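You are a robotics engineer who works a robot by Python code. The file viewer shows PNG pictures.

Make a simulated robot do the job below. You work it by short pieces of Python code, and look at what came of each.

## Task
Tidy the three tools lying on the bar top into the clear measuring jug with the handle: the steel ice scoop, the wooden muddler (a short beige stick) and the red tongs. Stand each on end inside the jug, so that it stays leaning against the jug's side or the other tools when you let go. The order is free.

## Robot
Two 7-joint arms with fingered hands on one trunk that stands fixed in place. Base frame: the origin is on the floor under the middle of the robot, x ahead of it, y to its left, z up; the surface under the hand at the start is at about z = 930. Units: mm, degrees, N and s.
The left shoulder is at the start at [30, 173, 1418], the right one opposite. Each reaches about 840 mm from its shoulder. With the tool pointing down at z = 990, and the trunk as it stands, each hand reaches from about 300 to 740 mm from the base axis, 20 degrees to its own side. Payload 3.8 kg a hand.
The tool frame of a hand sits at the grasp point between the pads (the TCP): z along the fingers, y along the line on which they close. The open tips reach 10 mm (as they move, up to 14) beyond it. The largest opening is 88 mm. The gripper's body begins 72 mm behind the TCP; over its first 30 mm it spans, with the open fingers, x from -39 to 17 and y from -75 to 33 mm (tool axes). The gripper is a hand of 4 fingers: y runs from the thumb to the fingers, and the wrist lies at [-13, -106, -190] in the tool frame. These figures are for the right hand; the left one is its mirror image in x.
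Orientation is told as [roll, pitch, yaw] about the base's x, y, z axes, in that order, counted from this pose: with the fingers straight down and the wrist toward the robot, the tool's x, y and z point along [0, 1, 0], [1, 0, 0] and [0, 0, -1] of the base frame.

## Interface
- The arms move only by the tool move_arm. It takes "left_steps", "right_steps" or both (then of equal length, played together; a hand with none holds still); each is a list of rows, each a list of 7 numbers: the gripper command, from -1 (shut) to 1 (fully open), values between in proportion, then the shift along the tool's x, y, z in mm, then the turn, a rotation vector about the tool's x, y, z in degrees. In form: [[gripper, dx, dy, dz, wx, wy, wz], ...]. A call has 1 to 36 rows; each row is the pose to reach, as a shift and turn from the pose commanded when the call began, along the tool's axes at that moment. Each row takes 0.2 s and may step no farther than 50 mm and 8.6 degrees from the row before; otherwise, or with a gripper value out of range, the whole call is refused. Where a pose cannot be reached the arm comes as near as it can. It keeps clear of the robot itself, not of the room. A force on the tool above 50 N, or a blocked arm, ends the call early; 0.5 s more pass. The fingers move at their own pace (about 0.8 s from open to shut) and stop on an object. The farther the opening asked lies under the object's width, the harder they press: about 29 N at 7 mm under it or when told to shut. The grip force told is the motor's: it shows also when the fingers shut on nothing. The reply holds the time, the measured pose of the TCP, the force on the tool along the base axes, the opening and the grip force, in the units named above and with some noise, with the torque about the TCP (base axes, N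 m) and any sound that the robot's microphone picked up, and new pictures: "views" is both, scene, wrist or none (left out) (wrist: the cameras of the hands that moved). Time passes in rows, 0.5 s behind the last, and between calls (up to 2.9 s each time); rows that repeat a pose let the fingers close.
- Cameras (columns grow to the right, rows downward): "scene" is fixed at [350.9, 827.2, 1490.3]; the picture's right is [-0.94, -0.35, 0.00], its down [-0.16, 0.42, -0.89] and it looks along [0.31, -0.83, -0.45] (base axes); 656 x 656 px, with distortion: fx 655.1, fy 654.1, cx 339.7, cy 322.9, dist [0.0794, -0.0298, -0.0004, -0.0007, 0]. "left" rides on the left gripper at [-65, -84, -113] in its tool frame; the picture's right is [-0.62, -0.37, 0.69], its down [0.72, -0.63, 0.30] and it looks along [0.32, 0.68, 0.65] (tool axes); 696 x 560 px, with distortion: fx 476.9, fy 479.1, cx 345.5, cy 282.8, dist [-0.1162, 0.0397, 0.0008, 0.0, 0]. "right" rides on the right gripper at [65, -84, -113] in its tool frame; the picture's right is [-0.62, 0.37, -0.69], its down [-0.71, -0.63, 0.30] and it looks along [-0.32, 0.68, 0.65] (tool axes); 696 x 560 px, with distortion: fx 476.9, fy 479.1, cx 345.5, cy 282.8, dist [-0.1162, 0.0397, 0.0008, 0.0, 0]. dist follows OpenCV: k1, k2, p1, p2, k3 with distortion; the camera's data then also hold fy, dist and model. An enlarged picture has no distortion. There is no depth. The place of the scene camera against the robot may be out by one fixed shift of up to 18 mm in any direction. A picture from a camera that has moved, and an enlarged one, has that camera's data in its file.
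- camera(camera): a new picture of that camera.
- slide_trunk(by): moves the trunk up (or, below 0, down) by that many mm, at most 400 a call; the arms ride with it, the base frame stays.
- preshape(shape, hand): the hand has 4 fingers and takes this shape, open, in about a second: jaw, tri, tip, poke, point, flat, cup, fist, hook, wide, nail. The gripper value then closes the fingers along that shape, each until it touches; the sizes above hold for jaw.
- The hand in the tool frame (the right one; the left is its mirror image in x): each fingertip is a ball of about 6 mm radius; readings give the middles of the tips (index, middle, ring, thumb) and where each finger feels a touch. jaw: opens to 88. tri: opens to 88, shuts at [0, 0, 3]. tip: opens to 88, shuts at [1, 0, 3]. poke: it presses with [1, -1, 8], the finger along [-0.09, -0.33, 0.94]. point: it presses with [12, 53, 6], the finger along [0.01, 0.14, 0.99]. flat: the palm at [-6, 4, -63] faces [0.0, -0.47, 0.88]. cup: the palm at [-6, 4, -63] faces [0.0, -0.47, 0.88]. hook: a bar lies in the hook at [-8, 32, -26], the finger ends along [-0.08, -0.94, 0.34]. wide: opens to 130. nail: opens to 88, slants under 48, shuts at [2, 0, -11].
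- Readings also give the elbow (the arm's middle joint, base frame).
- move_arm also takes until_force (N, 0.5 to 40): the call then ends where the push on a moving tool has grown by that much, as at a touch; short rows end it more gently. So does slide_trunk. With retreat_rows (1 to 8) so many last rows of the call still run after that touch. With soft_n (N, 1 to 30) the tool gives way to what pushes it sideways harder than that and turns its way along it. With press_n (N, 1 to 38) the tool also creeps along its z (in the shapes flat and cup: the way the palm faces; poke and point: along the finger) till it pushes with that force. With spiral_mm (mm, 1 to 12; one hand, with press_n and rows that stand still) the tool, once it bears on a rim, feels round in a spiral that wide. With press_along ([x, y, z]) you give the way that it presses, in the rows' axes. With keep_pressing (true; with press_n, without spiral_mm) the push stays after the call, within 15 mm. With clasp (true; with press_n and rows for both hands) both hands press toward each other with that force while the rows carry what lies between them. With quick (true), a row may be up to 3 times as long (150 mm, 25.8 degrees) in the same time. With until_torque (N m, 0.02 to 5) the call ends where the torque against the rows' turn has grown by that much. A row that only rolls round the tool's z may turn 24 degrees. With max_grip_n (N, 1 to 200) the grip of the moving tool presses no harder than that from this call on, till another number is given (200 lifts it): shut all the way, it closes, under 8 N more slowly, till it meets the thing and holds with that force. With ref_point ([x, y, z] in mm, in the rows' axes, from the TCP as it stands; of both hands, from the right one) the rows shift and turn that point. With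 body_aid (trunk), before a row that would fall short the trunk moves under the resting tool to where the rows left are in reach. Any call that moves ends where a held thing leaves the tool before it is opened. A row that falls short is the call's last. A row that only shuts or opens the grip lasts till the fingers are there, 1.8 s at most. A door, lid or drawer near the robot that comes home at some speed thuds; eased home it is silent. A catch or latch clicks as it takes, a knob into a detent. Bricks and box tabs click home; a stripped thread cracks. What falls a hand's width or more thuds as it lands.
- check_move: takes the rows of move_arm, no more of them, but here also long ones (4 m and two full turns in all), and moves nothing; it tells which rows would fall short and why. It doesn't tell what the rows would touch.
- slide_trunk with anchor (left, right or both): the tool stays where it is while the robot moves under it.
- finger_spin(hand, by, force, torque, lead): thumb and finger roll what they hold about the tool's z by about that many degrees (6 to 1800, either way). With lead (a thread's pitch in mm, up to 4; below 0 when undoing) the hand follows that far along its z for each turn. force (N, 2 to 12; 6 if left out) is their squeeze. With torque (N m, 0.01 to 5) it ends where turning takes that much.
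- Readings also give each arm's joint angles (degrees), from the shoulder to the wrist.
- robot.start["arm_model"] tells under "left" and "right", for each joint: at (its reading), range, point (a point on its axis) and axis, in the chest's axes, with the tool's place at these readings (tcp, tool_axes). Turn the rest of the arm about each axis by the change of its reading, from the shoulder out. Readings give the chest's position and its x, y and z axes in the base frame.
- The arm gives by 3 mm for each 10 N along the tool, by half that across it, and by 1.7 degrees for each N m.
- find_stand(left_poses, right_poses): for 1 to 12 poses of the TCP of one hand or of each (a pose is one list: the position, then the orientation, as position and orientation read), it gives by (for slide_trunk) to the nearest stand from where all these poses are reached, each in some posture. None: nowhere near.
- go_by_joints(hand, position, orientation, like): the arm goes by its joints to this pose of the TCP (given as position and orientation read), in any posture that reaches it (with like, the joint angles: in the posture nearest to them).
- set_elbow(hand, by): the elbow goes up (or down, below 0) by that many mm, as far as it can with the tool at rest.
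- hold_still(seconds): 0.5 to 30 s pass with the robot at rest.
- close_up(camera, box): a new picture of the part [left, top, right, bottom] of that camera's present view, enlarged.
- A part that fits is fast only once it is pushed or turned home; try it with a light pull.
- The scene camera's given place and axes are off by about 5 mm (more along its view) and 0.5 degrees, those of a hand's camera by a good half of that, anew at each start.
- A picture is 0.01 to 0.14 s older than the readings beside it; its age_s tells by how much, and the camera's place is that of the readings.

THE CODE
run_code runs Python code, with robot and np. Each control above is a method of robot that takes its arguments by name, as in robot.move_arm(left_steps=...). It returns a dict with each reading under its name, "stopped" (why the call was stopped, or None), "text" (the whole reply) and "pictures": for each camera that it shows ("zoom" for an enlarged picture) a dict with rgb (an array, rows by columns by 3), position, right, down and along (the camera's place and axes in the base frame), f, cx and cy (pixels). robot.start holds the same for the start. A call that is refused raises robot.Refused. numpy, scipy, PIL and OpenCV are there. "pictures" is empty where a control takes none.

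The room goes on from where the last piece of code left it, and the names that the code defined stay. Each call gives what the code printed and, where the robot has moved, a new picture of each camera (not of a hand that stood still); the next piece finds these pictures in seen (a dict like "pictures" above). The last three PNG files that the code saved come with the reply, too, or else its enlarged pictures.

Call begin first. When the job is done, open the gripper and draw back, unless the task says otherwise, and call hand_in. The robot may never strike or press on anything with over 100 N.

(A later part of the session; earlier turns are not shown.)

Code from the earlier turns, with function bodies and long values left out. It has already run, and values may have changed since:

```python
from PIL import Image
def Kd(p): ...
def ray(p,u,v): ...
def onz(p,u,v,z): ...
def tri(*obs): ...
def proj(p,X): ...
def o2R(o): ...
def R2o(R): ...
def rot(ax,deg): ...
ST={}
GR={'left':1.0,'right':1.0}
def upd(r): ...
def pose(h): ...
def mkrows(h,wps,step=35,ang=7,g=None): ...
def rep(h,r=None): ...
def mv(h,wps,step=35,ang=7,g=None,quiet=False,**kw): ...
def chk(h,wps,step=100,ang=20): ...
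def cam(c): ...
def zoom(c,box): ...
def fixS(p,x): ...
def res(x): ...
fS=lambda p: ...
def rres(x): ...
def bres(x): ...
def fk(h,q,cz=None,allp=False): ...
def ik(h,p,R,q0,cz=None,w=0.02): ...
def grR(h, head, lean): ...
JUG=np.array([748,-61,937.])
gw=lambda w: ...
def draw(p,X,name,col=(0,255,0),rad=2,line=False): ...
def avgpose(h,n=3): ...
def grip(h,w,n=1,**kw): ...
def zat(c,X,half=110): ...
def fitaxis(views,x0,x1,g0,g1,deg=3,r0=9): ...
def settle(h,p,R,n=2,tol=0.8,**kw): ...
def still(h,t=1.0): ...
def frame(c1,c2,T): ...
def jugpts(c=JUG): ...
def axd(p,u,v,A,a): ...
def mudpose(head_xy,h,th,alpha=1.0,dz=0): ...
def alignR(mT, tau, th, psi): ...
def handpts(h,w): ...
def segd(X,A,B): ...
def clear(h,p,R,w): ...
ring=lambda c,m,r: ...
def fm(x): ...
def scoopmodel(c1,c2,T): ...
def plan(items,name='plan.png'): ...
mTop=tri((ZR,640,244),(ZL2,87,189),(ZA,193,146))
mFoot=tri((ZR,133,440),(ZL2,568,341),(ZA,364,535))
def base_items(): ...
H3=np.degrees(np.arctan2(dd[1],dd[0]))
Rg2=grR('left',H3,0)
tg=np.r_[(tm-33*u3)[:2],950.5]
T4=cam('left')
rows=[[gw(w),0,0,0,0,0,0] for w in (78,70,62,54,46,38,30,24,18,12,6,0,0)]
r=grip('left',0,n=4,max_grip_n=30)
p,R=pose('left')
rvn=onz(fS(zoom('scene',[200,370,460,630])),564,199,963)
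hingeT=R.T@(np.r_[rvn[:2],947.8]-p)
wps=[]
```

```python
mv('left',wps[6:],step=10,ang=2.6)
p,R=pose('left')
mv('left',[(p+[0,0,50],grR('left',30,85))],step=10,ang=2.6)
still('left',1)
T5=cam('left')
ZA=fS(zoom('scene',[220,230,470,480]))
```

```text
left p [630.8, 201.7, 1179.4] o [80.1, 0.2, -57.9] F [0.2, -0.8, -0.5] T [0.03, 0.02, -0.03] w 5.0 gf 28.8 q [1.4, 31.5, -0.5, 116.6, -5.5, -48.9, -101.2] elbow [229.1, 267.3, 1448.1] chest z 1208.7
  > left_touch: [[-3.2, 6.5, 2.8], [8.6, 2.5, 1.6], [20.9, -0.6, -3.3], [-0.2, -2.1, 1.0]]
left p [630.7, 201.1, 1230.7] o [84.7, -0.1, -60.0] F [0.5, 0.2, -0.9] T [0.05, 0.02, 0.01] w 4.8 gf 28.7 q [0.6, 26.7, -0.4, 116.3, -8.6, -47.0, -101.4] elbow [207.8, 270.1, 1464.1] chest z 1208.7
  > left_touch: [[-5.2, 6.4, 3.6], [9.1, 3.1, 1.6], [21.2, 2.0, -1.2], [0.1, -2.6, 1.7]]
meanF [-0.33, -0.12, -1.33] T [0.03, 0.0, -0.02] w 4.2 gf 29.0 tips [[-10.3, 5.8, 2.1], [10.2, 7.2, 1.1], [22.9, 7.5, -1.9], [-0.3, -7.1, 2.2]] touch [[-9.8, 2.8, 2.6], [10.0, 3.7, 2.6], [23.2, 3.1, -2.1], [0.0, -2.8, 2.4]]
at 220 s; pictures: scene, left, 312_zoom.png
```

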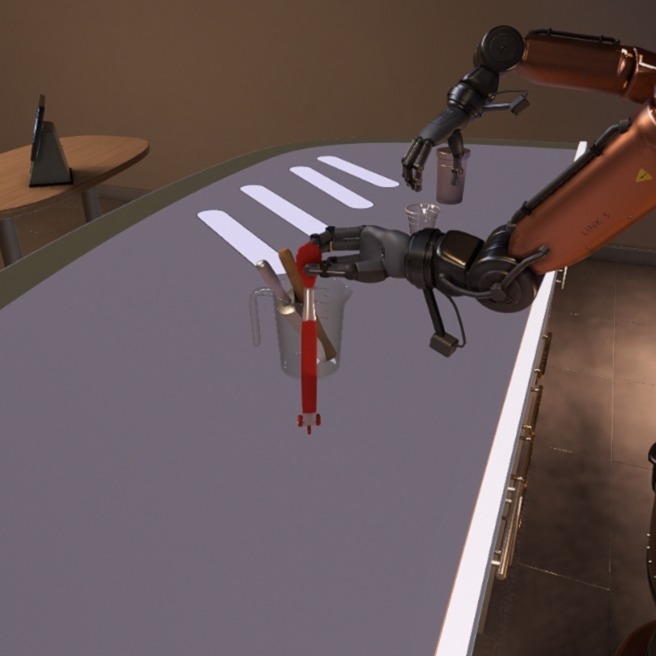

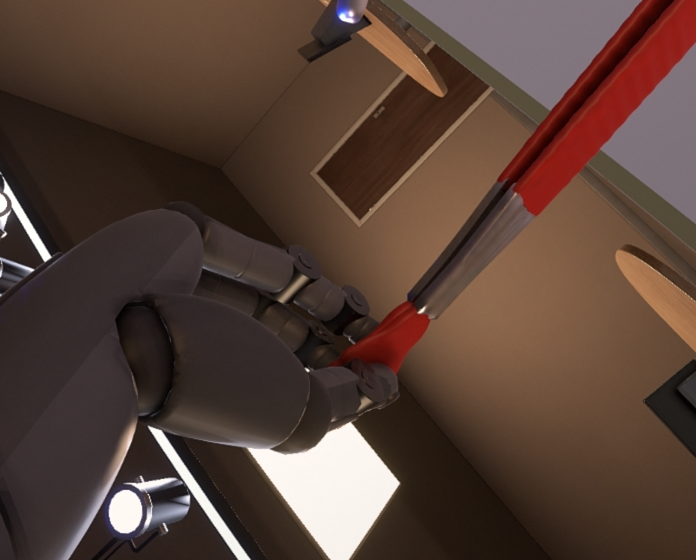

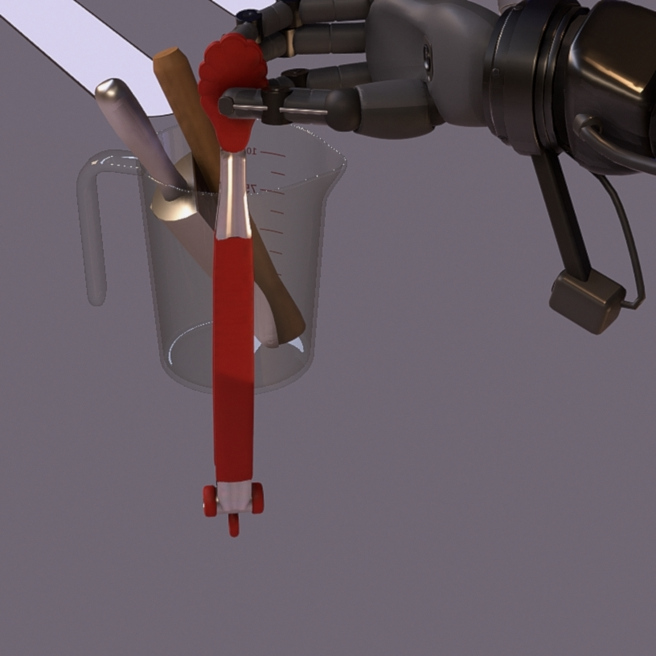

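```python
r=grip('left',0,n=2,max_grip_n=18)
for i in range(3): still('left',1)
p,R=pose('left')
endT=np.array([-249,4,2.])
print(proj(ZA,p+R@endT))
mL=-endT/np.linalg.norm(endT)
az=138
def wallr(z): return 45+(z-937)/141*11
def gp_(z,az=az,off=10.5): 
    r_=wallr(z+22)-off;return np.array([JUG[0]+r_*np.cos(np.radians(az)),JUG[1]+r_*np.sin(np.radians(az)),z])
RL=alignR(mL,2,az,48)
pl=lambda z:gp_(z)-RL@endT
print(pl(1105),pl(937))
chk('left',[([650,150,1350],grR('left',35,87)),(pl(1105),RL),(pl(937),RL)])
q=ST['left_joint angles']
for z in(1105,1020,937):
    q,e=ik('left',pl(z),RL,q);print(q,e,fk('left',q,allp=True)[2][[3,5]])
```

```text
left p [630.7, 201.1, 1230.4] o [84.7, -0.2, -60.0] F [0.1, -0.3, -1.0] T [0.01, -0.01, -0.03] w 5.6 gf 18.9 q [0.6, 26.7, -0.4, 116.3, -8.6, -47.1, -101.4] elbow [208.2, 268.4, 1461.2] chest z 1208.7
[[-5.3, 8.0, 2.4], [8.8, 8.2, 1.0], [21.6, 7.2, -2.3], [0.3, -6.3, 2.2]] [('left_touch', [[-6.5, 6.5, 3.5], [8.8, 3.9, 0.9], [21.5, 2.5, -2.3], [1.1, -2.1, 2.3]])]
meanF [-0.21, -0.11, -1.41] T [-0.03, 0.0, 0.0] w 4.6 gf 17.8 tips [[-5.3, 8.0, 2.4], [8.8, 8.2, 1.0], [22.2, 6.7, -2.0], [0.3, -6.3, 2.2]] touch [[-5.8, 5.9, 2.4], [7.9, 4.5, 1.1], [22.3, 3.3, -2.1], [1.1, -1.9, 1.9]]
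meanF [0.15, 0.2, -1.26] T [-0.01, 0.02, -0.02] w 5.3 gf 18.2 tips [[-5.3, 8.0, 2.4], [8.8, 8.2, 1.0], [22.2, 6.7, -2.0], [0.3, -6.3, 2.2]] touch [[-6.3, 5.8, 4.0], [7.9, 3.7, 1.2], [22.5, 3.6, -1.8], [-0.4, -1.7, 1.9]]
meanF [0.05, -0.17, -1.26] T [0.0, 0.0, 0.02] w 5.9 gf 18.2 tips [[-5.3, 8.0, 2.4], [8.8, 8.2, 1.0], [22.2, 6.7, -2.0], [0.3, -6.3, 2.2]] touch [[-5.7, 6.0, 2.8], [8.3, 4.1, 0.6], [22.0, 3.5, -1.9], [-0.1, -2.2, 2.1]]
[[289.8 552.8]]
[ 704.9  -22.2 1353.9] [ 714.6  -31.  1185.9]
every row is in reach
left fingertips at the last pose, as now bent (base frame): [[724.0, -35.0, 1178.0], [721.0, -35.0, 1193.0], [718.0, -37.0, 1207.0], [712.0, -25.0, 1183.0]]
[ -24.9   53.9   15.4   65.1   51.6  -58.1 -162.8] 0.04012109740752328 [[ 280.8  109.8 1404.9]
 [ 499.   -91.9 1365.8]]
[ -23.1   60.    13.4   69.6   44.2  -61.9 -151.2] 0.004636201245392519 [[ 299.8  102.1 1374.7]
 [ 503.9  -96.3 1280.9]]
[ -21.6   68.5   11.4   68.9   38.4  -65.1 -142.8] 0.0028935407424266887 [[ 318.4   88.5 1331.3]
 [ 508.7 -100.6 1197.8]]
at 224 s; pictures: scene
```

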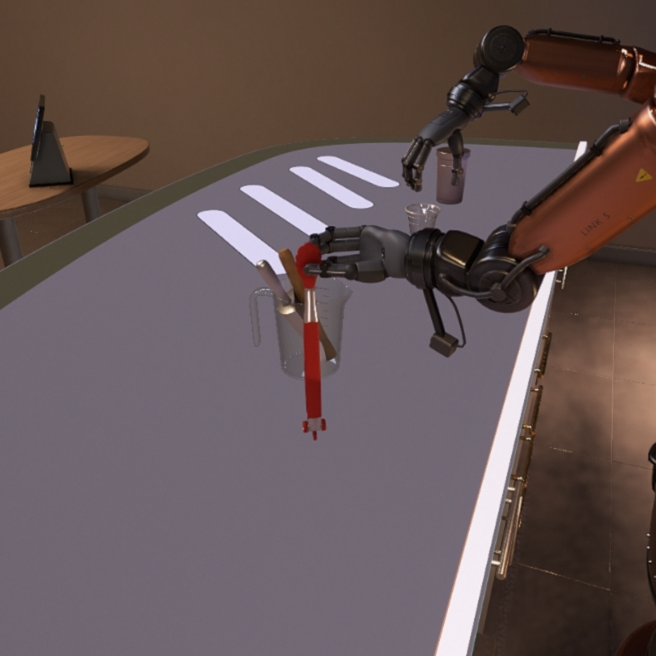

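```python
mv('right',[([610,-280,1190],o2R([0,0,55]))],step=20)
mv('left',[([650,150,1355],grR('left',35,87)),(pl(1110),RL)],step=12,ang=3)
still('left',1)
ZR=zat('right',JUG+[-20,20,120],130)
ZA=fS(zoom('scene',[250,200,430,380]))
```

```text
right p [608.5, -278.8, 1189.6] o [0.2, -0.3, 54.9] F [0.0, -0.9, -0.7] T [-0.02, 0.0, 0.02] w 58.8 gf 0.0 q [38.9, 56.5, 70.8, 51.0, -44.4, 75.8, -50.2] elbow [265.3, -371.9, 1317.0] chest z 1208.7
  > left_touch: [[-4.8, 6.4, 2.8], [8.0, 3.6, 1.1], [21.8, 1.7, -2.7], [-0.3, -2.8, 1.6]]
left p [707.6, -22.5, 1357.0] o [89.8, -1.0, -42.0] F [-0.1, 0.5, -2.1] T [0.03, 0.03, -0.04] w 6.7 gf 18.1 q [-36.0, 53.2, -5.9, 64.2, 62.6, -49.8, -157.4] elbow [255.7, 79.5, 1415.7] chest z 1208.6
  > left_touch: [[-3.9, 5.1, 2.8], [9.2, 4.3, 0.6], [22.1, 2.5, -2.4], [0.7, -1.5, 2.6]]
meanF [-0.08, 0.16, -1.39] T [0.01, 0.04, 0.01] w 6.7 gf 17.7 tips [[-3.7, 8.9, 3.3], [8.8, 7.3, 0.7], [22.2, 6.7, -2.0], [0.3, -6.3, 2.2]] touch [[-4.2, 6.1, 2.2], [8.3, 3.5, 1.7], [22.6, 1.8, -2.0], [1.2, -2.0, 1.7]]
at 233 s; pictures: scene, right, left, 324_zoom.png, 325_zoom.png
```

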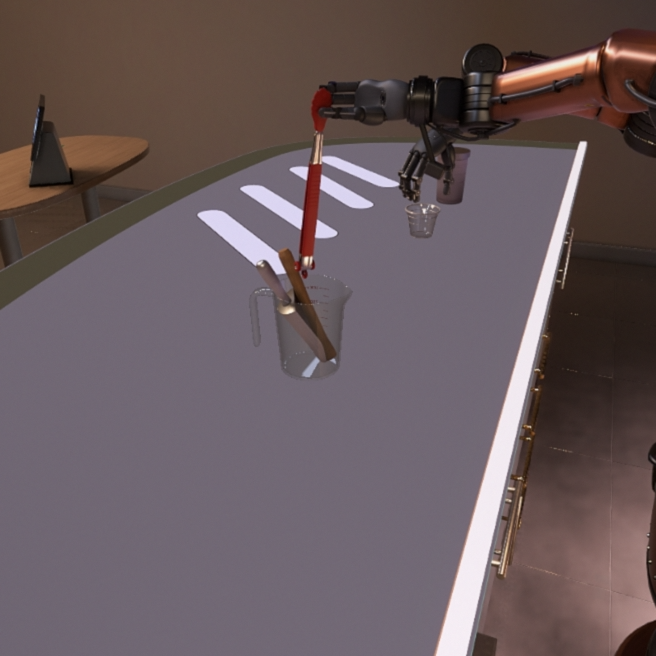

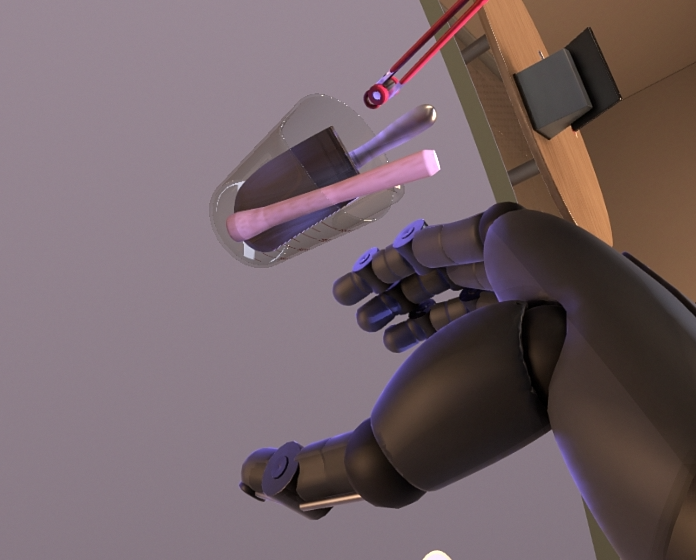

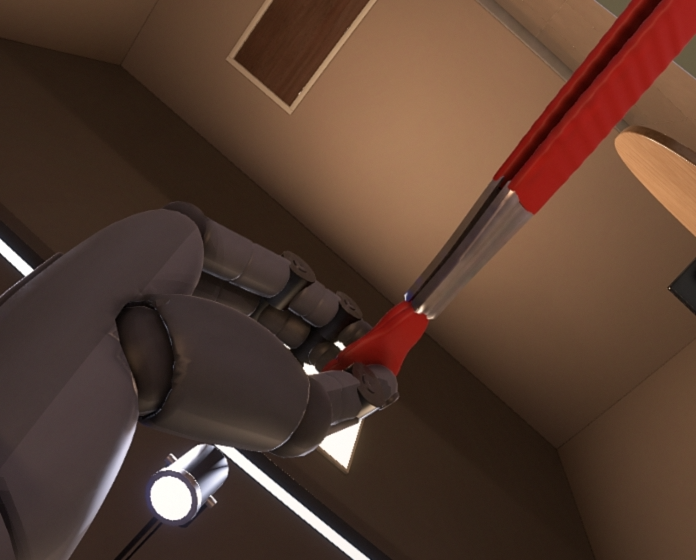

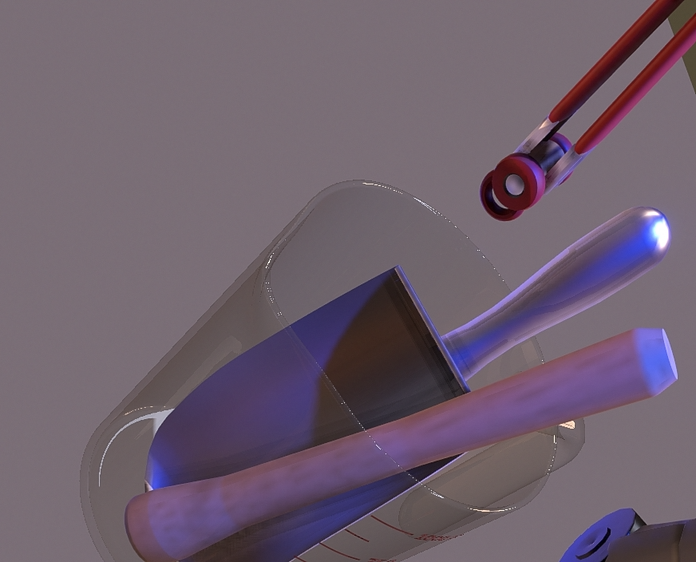

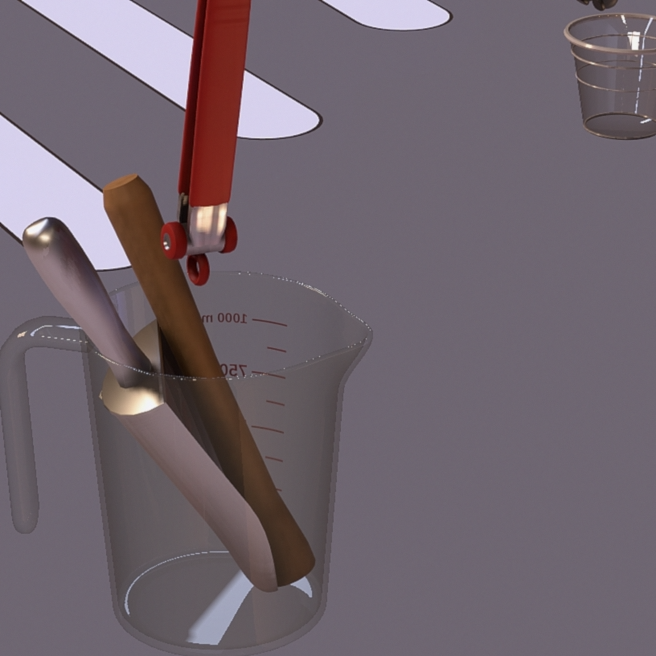

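```python
p,R=pose('left')
rg=tri((ZR,502,197),(ZA,198,268));print('ring',rg,R.T@(rg[0]-p))
kb=tri((ZR,531,169),(ZA,200,237));print('knob',kb)
print('near rivet',tri((ZR,514,185),(ZA,235,234)))
print('corner',tri((ZR,397,267),(ZA,164,403)))
# left edge of the scoop: match along epipolar lines
eR=np.array([(397,267),(350,291),(300,318),(250,344),(210,370),(180,398),(158,428),(148,455),(146,482)],float)
eS=np.array([(164,403),(190,435),(215,467),(240,497),(255,508),(266,523),(273,545),(277,570),(277,589)],float)
dens=lambda E:np.array([E[i]+(E[i+1]-E[i])*t for i in range(len(E)-1) for t in np.linspace(0,1,15)])
EDGE=[]
for u,v in eR:
    best=min(((tri((ZR,u,v),(ZA,a_,b_))) for a_,b_ in dens(eS)),key=lambda x:x[1][0])
    X=best[0];EDGE.append(X);d=X[:2]-JUG[:2]
    print(X,best[1],'az',round(np.degrees(np.arctan2(d[1],d[0]))%360),'gap',round(wallr(X[2])-np.linalg.norm(d),1))
EDGE=np.array(EDGE)
draw(ZR,jugpts(),'ov.png')
```

```text
ring (array([ 741.8,  -33.2, 1114.1]), [0.5, 0.5]) [-245.4   28.8   17.4]
knob (array([ 740.3,  -33.2, 1128.1]), [0.9, 0.9])
near rivet (array([ 730.1,  -45.4, 1127.4]), [0.3, 0.3])
corner (array([ 752.1,  -16.7, 1055.8]), [1.0, 1.0])
[ 751.3  -16.6 1054.8] [0.3, 0.3] az 86 gap 9.7
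[ 742.6  -21.9 1039.3] [0.1, 0.1] az 98 gap 13.5
[ 733.6  -27.9 1022.3] [0.1, 0.1] az 114 gap 15.5
[ 723.5  -34.3 1005.7] [0.0, 0.0] az 132 gap 14.1
[715.9 -41.  991.5] [0.1, 0.1] az 148 gap 11.5
[714.  -45.2 975.4] [0.1, 0.1] az 155 gap 10.5
[714.7 -49.7 959.5] [0.0, 0.0] az 161 gap 11.6
[716.9 -55.9 949.8] [0.3, 0.3] az 171 gap 14.5
[720.  -64.1 944.6] [0.7, 0.7] az 186 gap 17.4
at 233 s; pictures: ov.png
```

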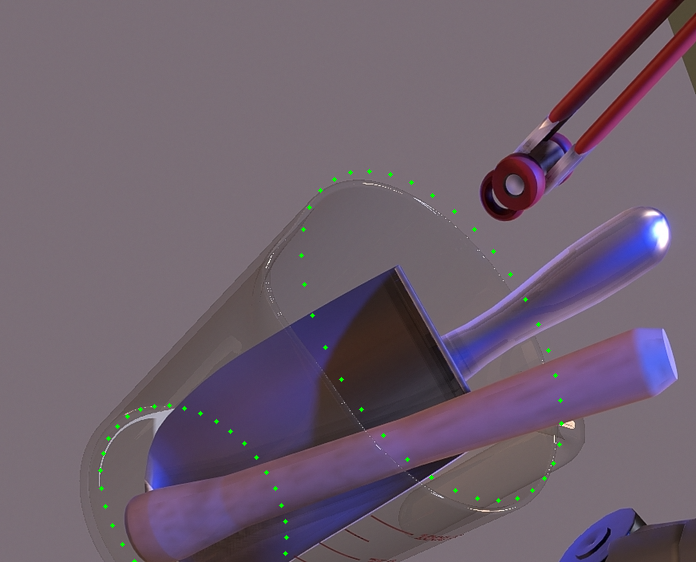

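```python
ringT=R.T@(rg[0]-p);mL=-(ringT-np.array([0,1,2]));mL/=np.linalg.norm(mL);endT=ringT-8*mL
RL=alignR(mL,2,0,10)
pe=lambda X:np.array(X,float)-RL@endT
chk('left',[(pe([719,-58,1108]),RL),(pe([718,-60,937]),RL)])
print(pe([718,-60,937]),clear('left',pe([718,-60,937]),RL,80))
mv('left',[(pe([719,-58,1108]),RL)],step=8,ang=2.5)
still('left',1)
ZR=zat('right',JUG+[-20,0,110],130)
ZA=fS(zoom('scene',[250,210,430,390]))
```

```text
every row is in reach
left fingertips at the last pose, as now bent (base frame): [[727.0, -67.0, 1185.0], [726.0, -66.0, 1198.0], [725.0, -68.0, 1212.0], [724.0, -52.0, 1191.0]]
[ 724.8  -59.4 1192.6] {'rim': 95.3, 'spout': 106.2, 'scoop handle': 92.4, 'plate': 110.6}
left p [723.5, -55.9, 1361.6] o [84.3, 6.5, -80.8] F [-0.3, -0.3, -1.4] T [-0.01, -0.02, -0.01] w 6.7 gf 18.2 q [-19.7, 43.8, 7.2, 68.4, 32.9, -6.1, -147.5] elbow [259.8, 162.7, 1434.4] chest z 1208.6
  > left_touch: [[-5.8, 5.3, 3.9], [9.6, 3.8, 0.8], [22.9, 1.9, -3.1], [0.5, -2.0, 2.5]]
meanF [0.1, 0.12, -1.39] T [0.0, -0.02, 0.02] w 6.7 gf 18.4 tips [[-5.7, 9.5, 3.5], [10.2, 7.1, 1.4], [24.2, 7.8, -1.9], [0.3, -6.3, 2.2]] touch [[-6.6, 5.1, 2.8], [9.4, 3.9, 1.1], [23.5, 2.2, -2.0], [0.6, -1.8, 2.5]]
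at 237 s; pictures: scene, left, 331_zoom.png, 332_zoom.png
```

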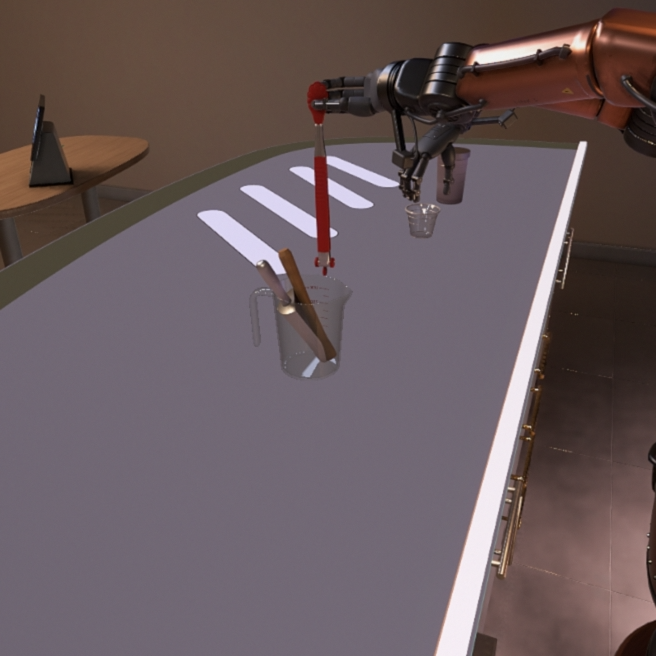

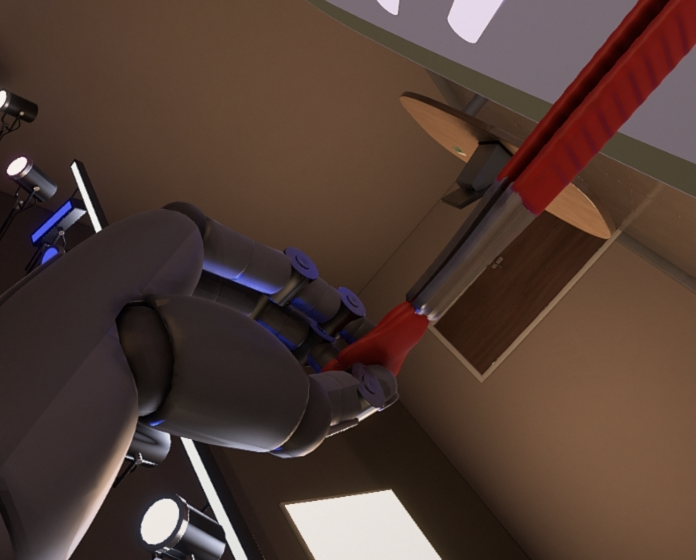

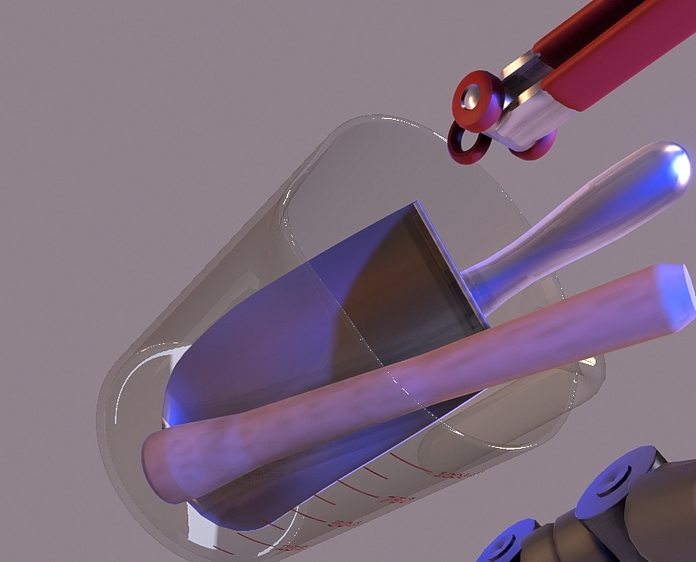

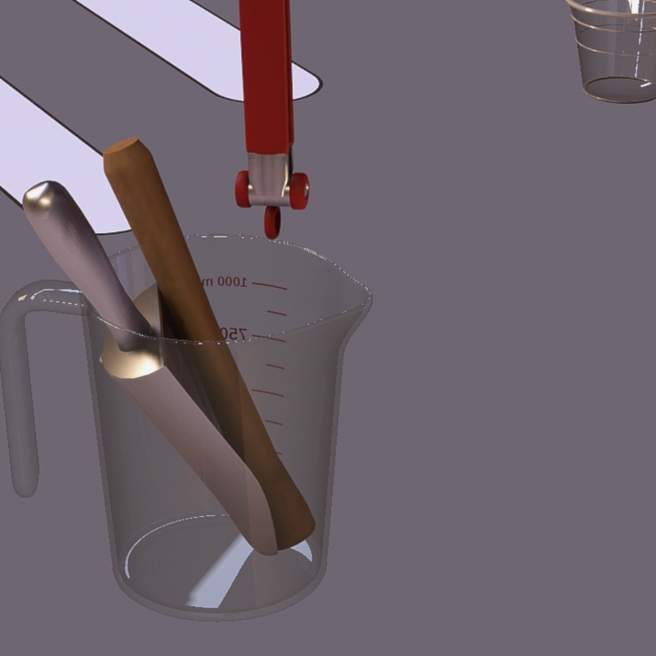

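```python
p,R=pose('left')
rg=tri((ZR,469,141),(ZA,272.5,222));nr=tri((ZR,471,97),(ZA,307,191));print('ring',rg,R.T@(rg[0]-p),'near rivet',nr)
print('muddler foot',tri((ZR,162,467),(ZA,292,535)),'head side',[axd(ZR,u,v,mFoot[0],(mTop[0]-mFoot[0])/np.linalg.norm(mTop[0]-mFoot[0])) for u,v in[(160,429),(180,502)]])
ringT=R.T@(rg[0]-p);mL=-(ringT-np.array([0,1,2]));mL/=np.linalg.norm(mL);endT=ringT-8*mL
RL=alignR(mL,2,0,10)
mv('left',[(pe([719,-59,1095]),RL),(pe([719,-59,1020]),RL)],step=8,until_force=1.5)
if not ST['stopped']: mv('left',[(pe([719,-59,995]),RL)],step=5,until_force=1.5)
still('left',0.5)
ZR=zat('right',JUG+[-20,0,70],100)
ZA=fS(zoom('scene',[260,260,390,390]))
```

```text
ring (array([ 715.8,  -53.1, 1114.8]), [0.2, 0.2]) [-244.9   24.    17. ] near rivet (array([ 701.4,  -57. , 1129.7]), [0.1, 0.1])
muddler foot (array([720.5, -84. , 943.5]), [0.4, 0.4]) head side [(np.float64(2.7), np.float64(11.4)), (np.float64(0.1), np.float64(-16.4))]
left p [725.4, -57.7, 1273.3] o [84.5, 5.8, -80.1] F [0.3, -0.3, -1.5] T [-0.01, -0.03, -0.01] w 5.6 gf 18.0 q [-5.5, 50.8, 26.3, 77.5, 16.0, -20.6, -144.3] elbow [300.1, 197.1, 1392.2] chest z 1208.6
  > left_touch: [[-6.4, 6.0, 2.9], [9.4, 3.7, 0.4], [22.5, 2.4, -2.1], [1.4, -1.6, 2.2]]
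left p [725.3, -57.9, 1250.6] o [84.3, 5.7, -80.7] F [-0.1, 0.3, -0.8] T [0.0, -0.03, -0.04] w 5.7 gf 17.9 q [-3.3, 53.3, 28.3, 78.4, 11.4, -22.5, -142.4] elbow [304.8, 198.9, 1376.0] chest z 1208.6
  > left_touch: [[-6.0, 6.1, 3.2], [8.7, 3.2, 1.2], [22.6, 2.3, -2.2], [0.8, -1.8, 2.7]]
meanF [0.15, 0.01, -1.29] T [0.04, 0.02, -0.01] w 5.7 gf 17.7 tips [[-5.7, 9.5, 3.5], [10.2, 8.4, 0.8], [23.1, 7.0, -1.9], [0.3, -6.3, 2.2]] touch [[-6.0, 5.8, 3.5], [9.1, 3.6, 0.7], [22.1, 2.3, -2.5], [1.0, -2.0, 1.5]]
at 243 s; pictures: scene, left, 338_zoom.png, 339_zoom.png
```

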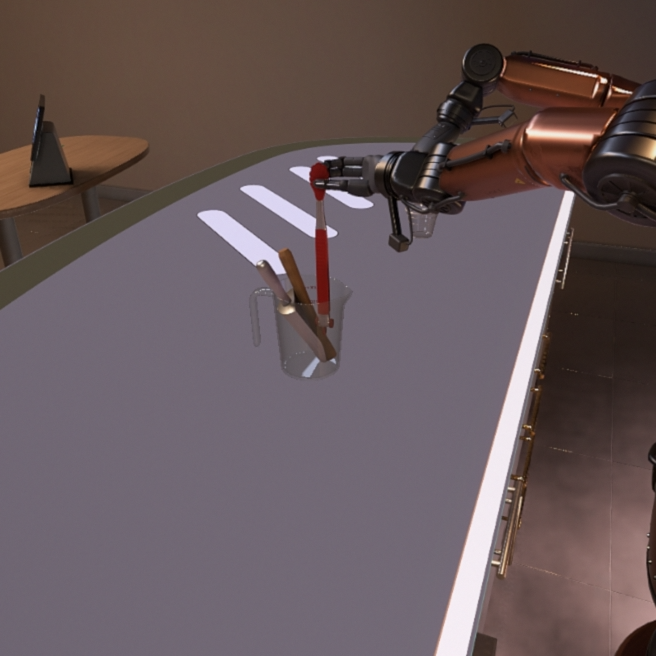

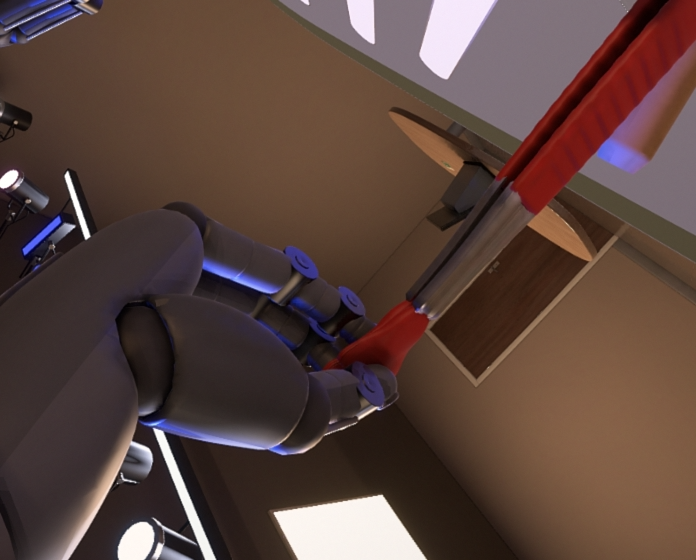

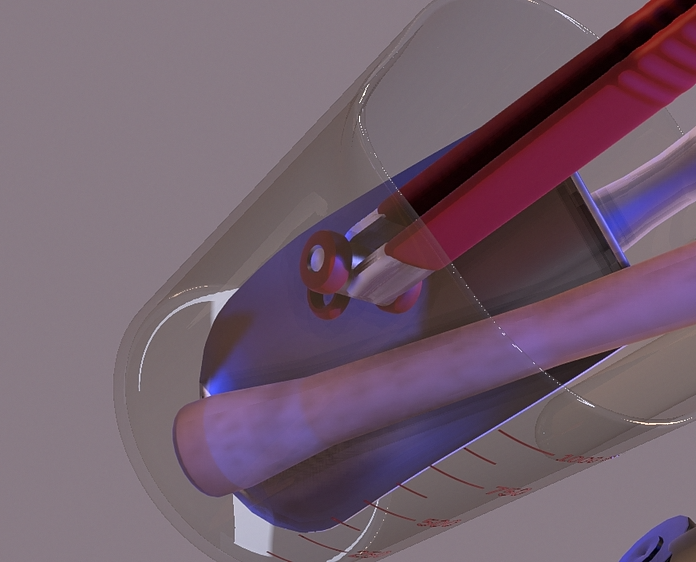

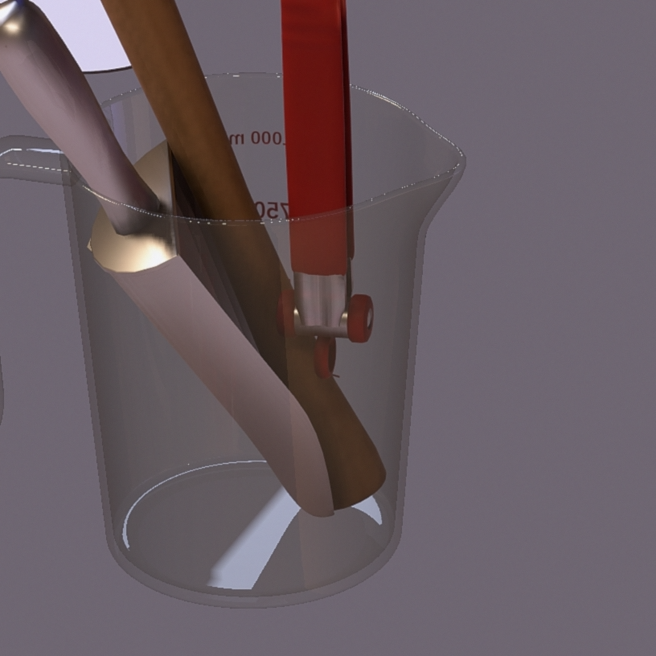

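```python
p,R=pose('left')
rg=tri((ZR,326,300),(ZA,325,357));nr=tri((ZR,316,258),(ZA,369,319));print('ring',rg,R.T@(rg[0]-p),'near rivet',nr)
ringT=R.T@(rg[0]-p);mL=-(ringT-np.array([0,1,2]));mL/=np.linalg.norm(mL);endT=ringT-8*mL
RL=alignR(mL,2.5,0,10)
mv('left',[(pe([717,-62,985]),RL),(pe([716.5,-63,958]),RL)],step=2.5,until_force=1.5)
still('left',0.5)
p,R=pose('left');print('end',p+R@endT)
ZR=zat('right',JUG+[-20,0,50],80)
ZA=fS(zoom('scene',[270,290,370,390]))
```

```text
ring (array([ 722.2,  -64.5, 1002.8]), [0.7, 0.7]) [-245.1   30.5   20.4] near rivet (array([ 707.5,  -66.4, 1018.6]), [0.4, 0.4])
left p [727.5, -63.7, 1215.4] o [83.7, 7.2, -80.8] F [0.1, 0.1, -1.4] T [-0.03, 0.02, -0.01] w 6.6 gf 18.0 q [-2.4, 57.0, 28.9, 78.3, 9.8, -24.3, -143.5] elbow [312.9, 198.2, 1358.0] chest z 1208.9
  > left_touch: [[-3.5, 5.5, 3.0], [7.7, 4.4, 0.3], -, [1.6, -2.6, 2.2]]
meanF [-0.1, 0.25, -1.37] T [0.04, 0.01, -0.03] w 6.6 gf 17.6 tips [[-4.4, 9.3, 3.2], [8.1, 8.3, 0.6], [22.9, 9.2, -1.4], [1.3, -5.1, 1.5]] touch [[-4.3, 6.2, 2.8], [7.5, 5.7, 0.8], None, [0.7, -1.7, 2.1]]
end [720.5 -64.1 959.6]
at 247 s; pictures: scene, left, 344_zoom.png, 345_zoom.png
```

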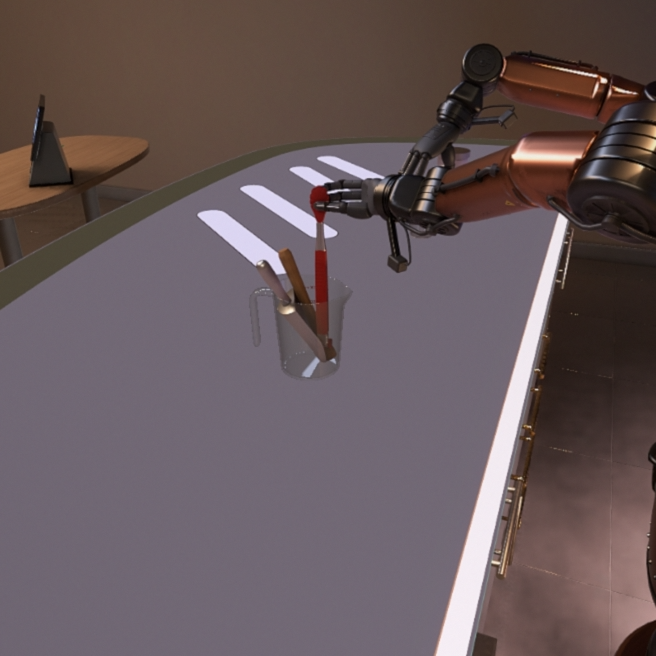

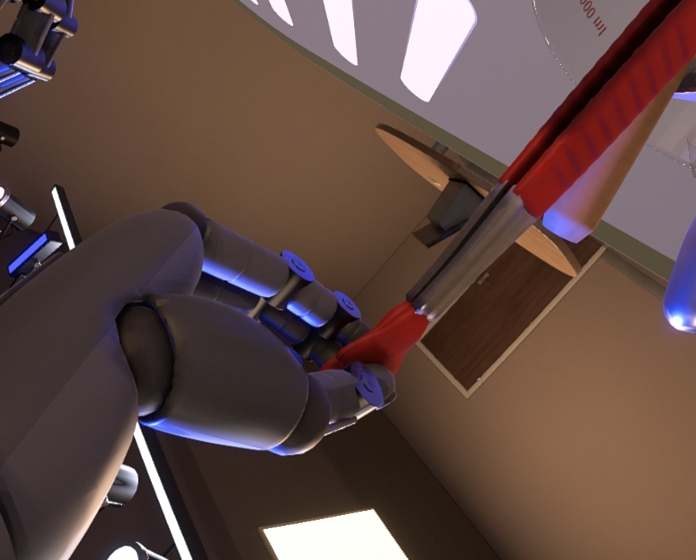

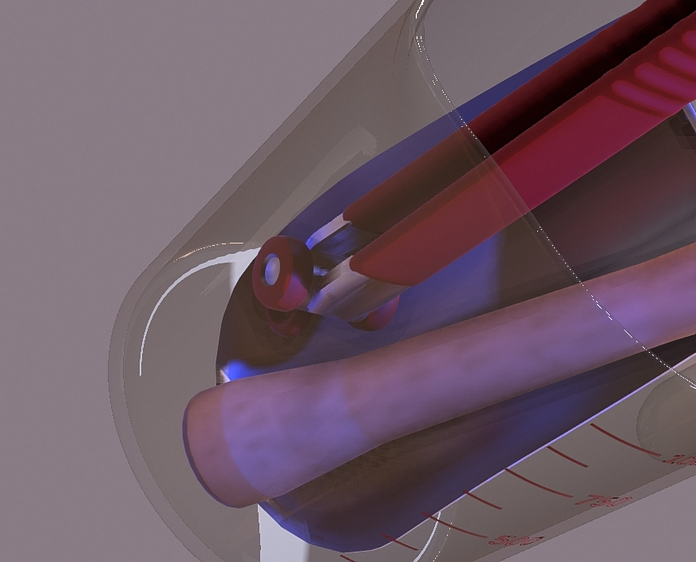

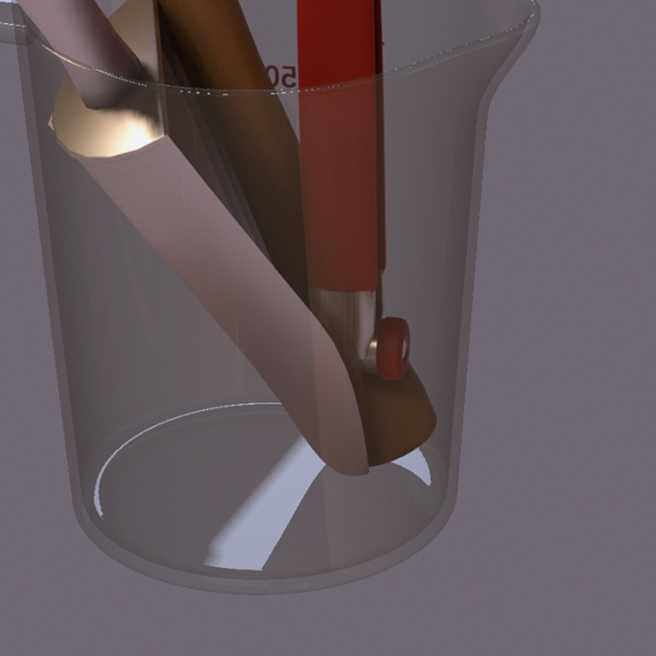

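```python
print('near rivet',tri((ZR,271,268),(ZA,405,348)))
p,R=pose('left')
mv('left',[(p+[-5,0,-1],R)],step=1.5,until_force=1.5)
p,R=pose('left')
mv('left',[(p+[0,0,-24],R)],step=1.5,until_force=1.8)
still('left',0.5)
p,R=pose('left');print('end',p+R@endT)
ZR=zat('right',JUG+[-20,0,50],80)
ZA=fS(zoom('scene',[270,290,370,390]))
```

```text
near rivet (array([708.5, -62. , 983.7]), [0.5, 0.5])
left p [722.4, -64.8, 1213.9] o [83.7, 7.1, -80.7] F [-0.4, 0.0, -1.6] T [0.0, 0.01, 0.04] w 6.6 gf 17.6 q [-2.3, 56.6, 29.0, 79.8, 9.6, -25.4, -143.1] elbow [313.4, 200.3, 1361.8] chest z 1208.9
  > left_touch: [[-5.6, 5.4, 3.1], [8.1, 4.4, 1.0], -, [1.2, -2.4, 1.8]]
STOPPED: stopped in row 15 (left hand): the force on the tool changed by as much as was asked; the commanded pose now lies on the row's line, as far along as the tool got
left p [721.9, -63.8, 1194.0] o [83.6, 7.2, -80.6] F [-0.5, 0.1, -2.1] T [-0.01, 0.03, 0.0] w 5.8 gf 17.7 q [-1.0, 58.4, 29.6, 80.6, 6.6, -27.1, -141.7] elbow [320.3, 203.4, 1348.5] chest z 1208.9
  > left_touch: [[-5.6, 5.6, 2.6], [9.5, 4.3, 0.3], [21.7, 2.8, -0.8], [0.0, -0.9, 2.6]]
meanF [-0.29, 0.06, -1.25] T [0.01, -0.01, 0.02] w 5.8 gf 18.3 tips [[-4.9, 10.1, 3.4], [9.3, 7.6, 1.2], [22.7, 7.0, -0.9], [-0.2, -4.7, 2.7]] touch [[-5.7, 6.7, 4.0], [10.0, 3.7, 1.2], [22.4, 2.7, -0.1], [-0.4, -0.8, 1.5]]
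end [714.  -64.  938.2]
at 253 s; pictures: scene, left, 351_zoom.png, 352_zoom.png
```

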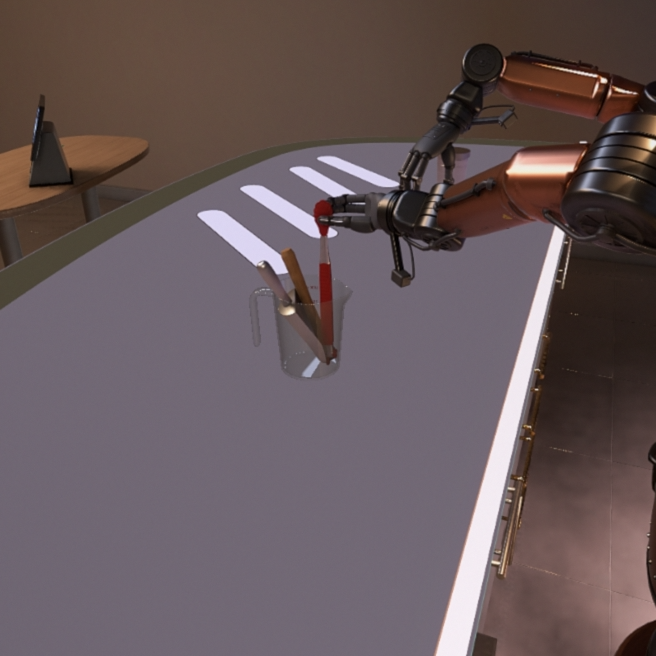

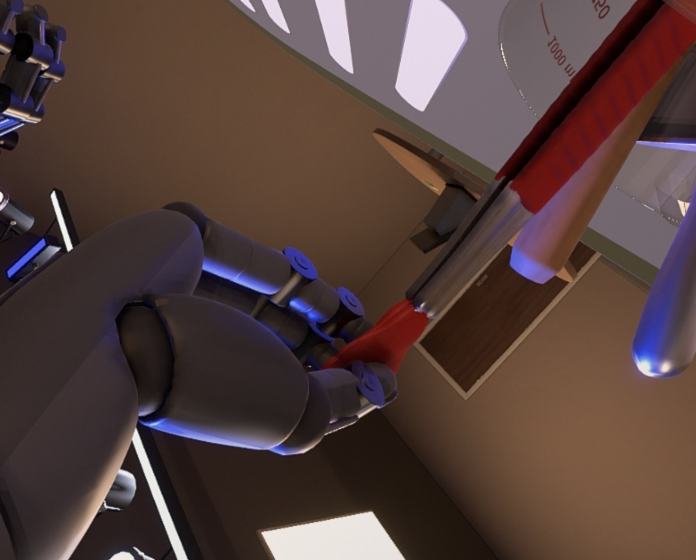

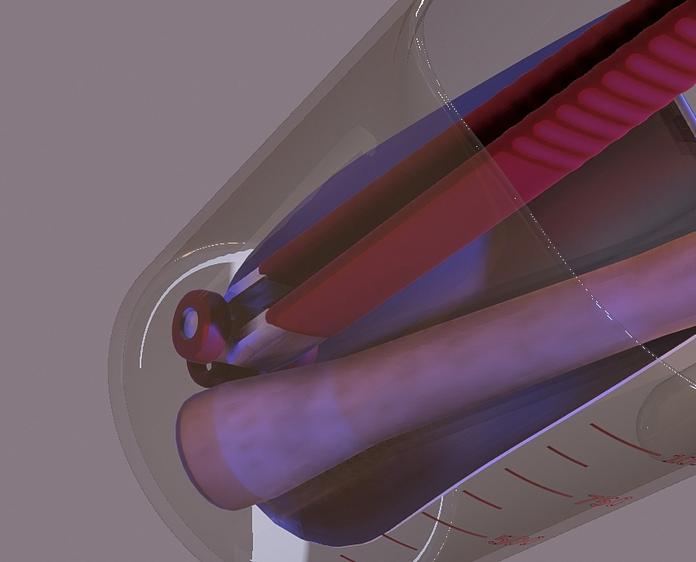

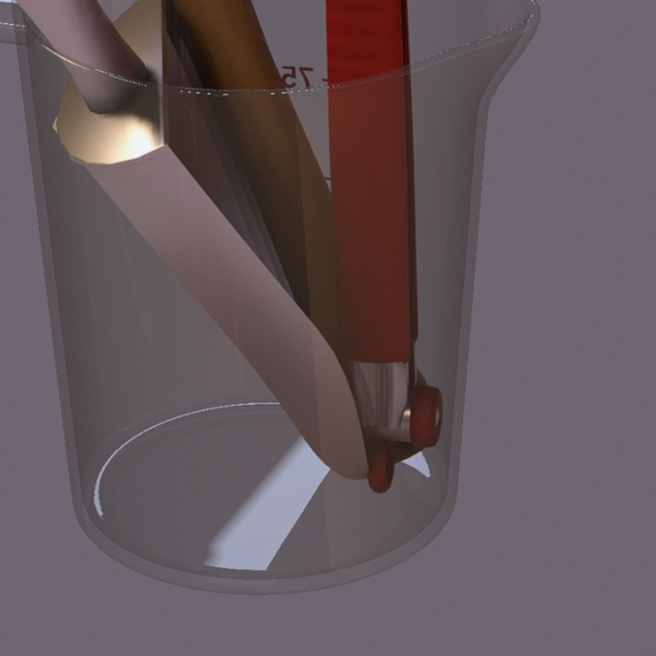

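```python
rg=tri((ZR,207,367),(ZA,381,468));nr=tri((ZR,190,322),(ZA,437,416));print(rg,nr)
p,R=pose('left')
mv('left',[(p+[0,0,-4],R)],step=0.7,until_force=1.5)
still('left',0.7)
p,R=pose('left')
knobT=R.T@(nr[0]+np.array([15,2.5,-1.5])-p);mL=-(knobT-np.array([0,3,2]));mL/=np.linalg.norm(mL);K=p+R@knobT;print(K,R@mL)
W=[]
for tau in(1,4,7):
    Rk=alignR(mL,tau,184,6);W.append((K-Rk@knobT,Rk))
print(W[-1][0],clear('left',W[-1][0],W[-1][1],88))
mv('left',W,step=3,ang=0.8,until_force=2)
still('left',0.7)
ZR=zat('right',JUG+[-20,0,90],120)
ZA=fS(zoom('scene',[230,180,440,390]))
```

```text
(array([716.7, -65.3, 945.2]), [0.6, 0.6]) (array([702. , -67.5, 962.3]), [0.5, 0.5])
STOPPED: stopped in row 6 (left hand): the force on the tool changed by as much as was asked; the commanded pose now lies on the row's line, as far along as the tool got
left p [721.9, -63.9, 1194.0] o [83.6, 7.2, -80.6] F [-0.3, -0.1, -1.5] T [0.01, 0.02, -0.01] w 5.8 gf 18.1 q [-1.2, 58.6, 29.4, 80.4, 6.5, -27.2, -141.6] elbow [322.0, 198.0, 1351.2] chest z 1208.9
  > left_touch: [[-5.4, 5.3, 2.6], [8.8, 4.1, 0.3], [21.3, 2.5, -1.0], [0.1, -0.5, 1.8]]
meanF [-0.16, 0.04, -1.43] T [0.02, -0.01, 0.01] w 5.8 gf 18.2 tips [[-5.7, 9.9, 2.4], [9.3, 7.6, 1.2], [22.7, 7.0, -0.9], [-0.2, -4.7, 2.7]] touch [[-6.1, 5.9, 2.9], [8.7, 3.8, 1.8], [22.0, 2.7, -1.2], [0.7, -1.0, 2.7]]
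[717.  -65.  960.8] [ 0. -0.  1.]
[ 686.5  -64.2 1191. ] {'rim': 95.0, 'spout': 103.3, 'scoop handle': 122.3, 'plate': 130.2}
left p [688.3, -61.3, 1191.9] o [92.2, 6.1, -83.9] F [0.0, 0.8, -1.2] T [0.03, -0.01, 0.01] w 5.4 gf 18.3 q [6.9, 58.7, 35.9, 92.3, -10.8, -37.9, -137.8] elbow [320.7, 234.0, 1339.9] chest z 1208.9
  > left_touch: [[-5.5, 5.7, 3.6], [9.4, 4.0, 0.9], [21.9, 1.8, -1.1], [1.3, -1.8, 2.4]]
meanF [0.33, 0.4, -1.45] T [0.0, 0.03, -0.02] w 5.4 gf 18.9 tips [[-4.5, 9.2, 3.2], [9.3, 7.6, 1.2], [22.7, 7.0, -0.9], [-0.2, -4.7, 2.7]] touch [[-6.2, 6.9, 2.5], [9.2, 3.9, 1.1], [22.0, 2.5, -0.8], [1.8, -2.3, 1.8]]
at 259 s; pictures: scene, left, 359_zoom.png, 360_zoom.png
```

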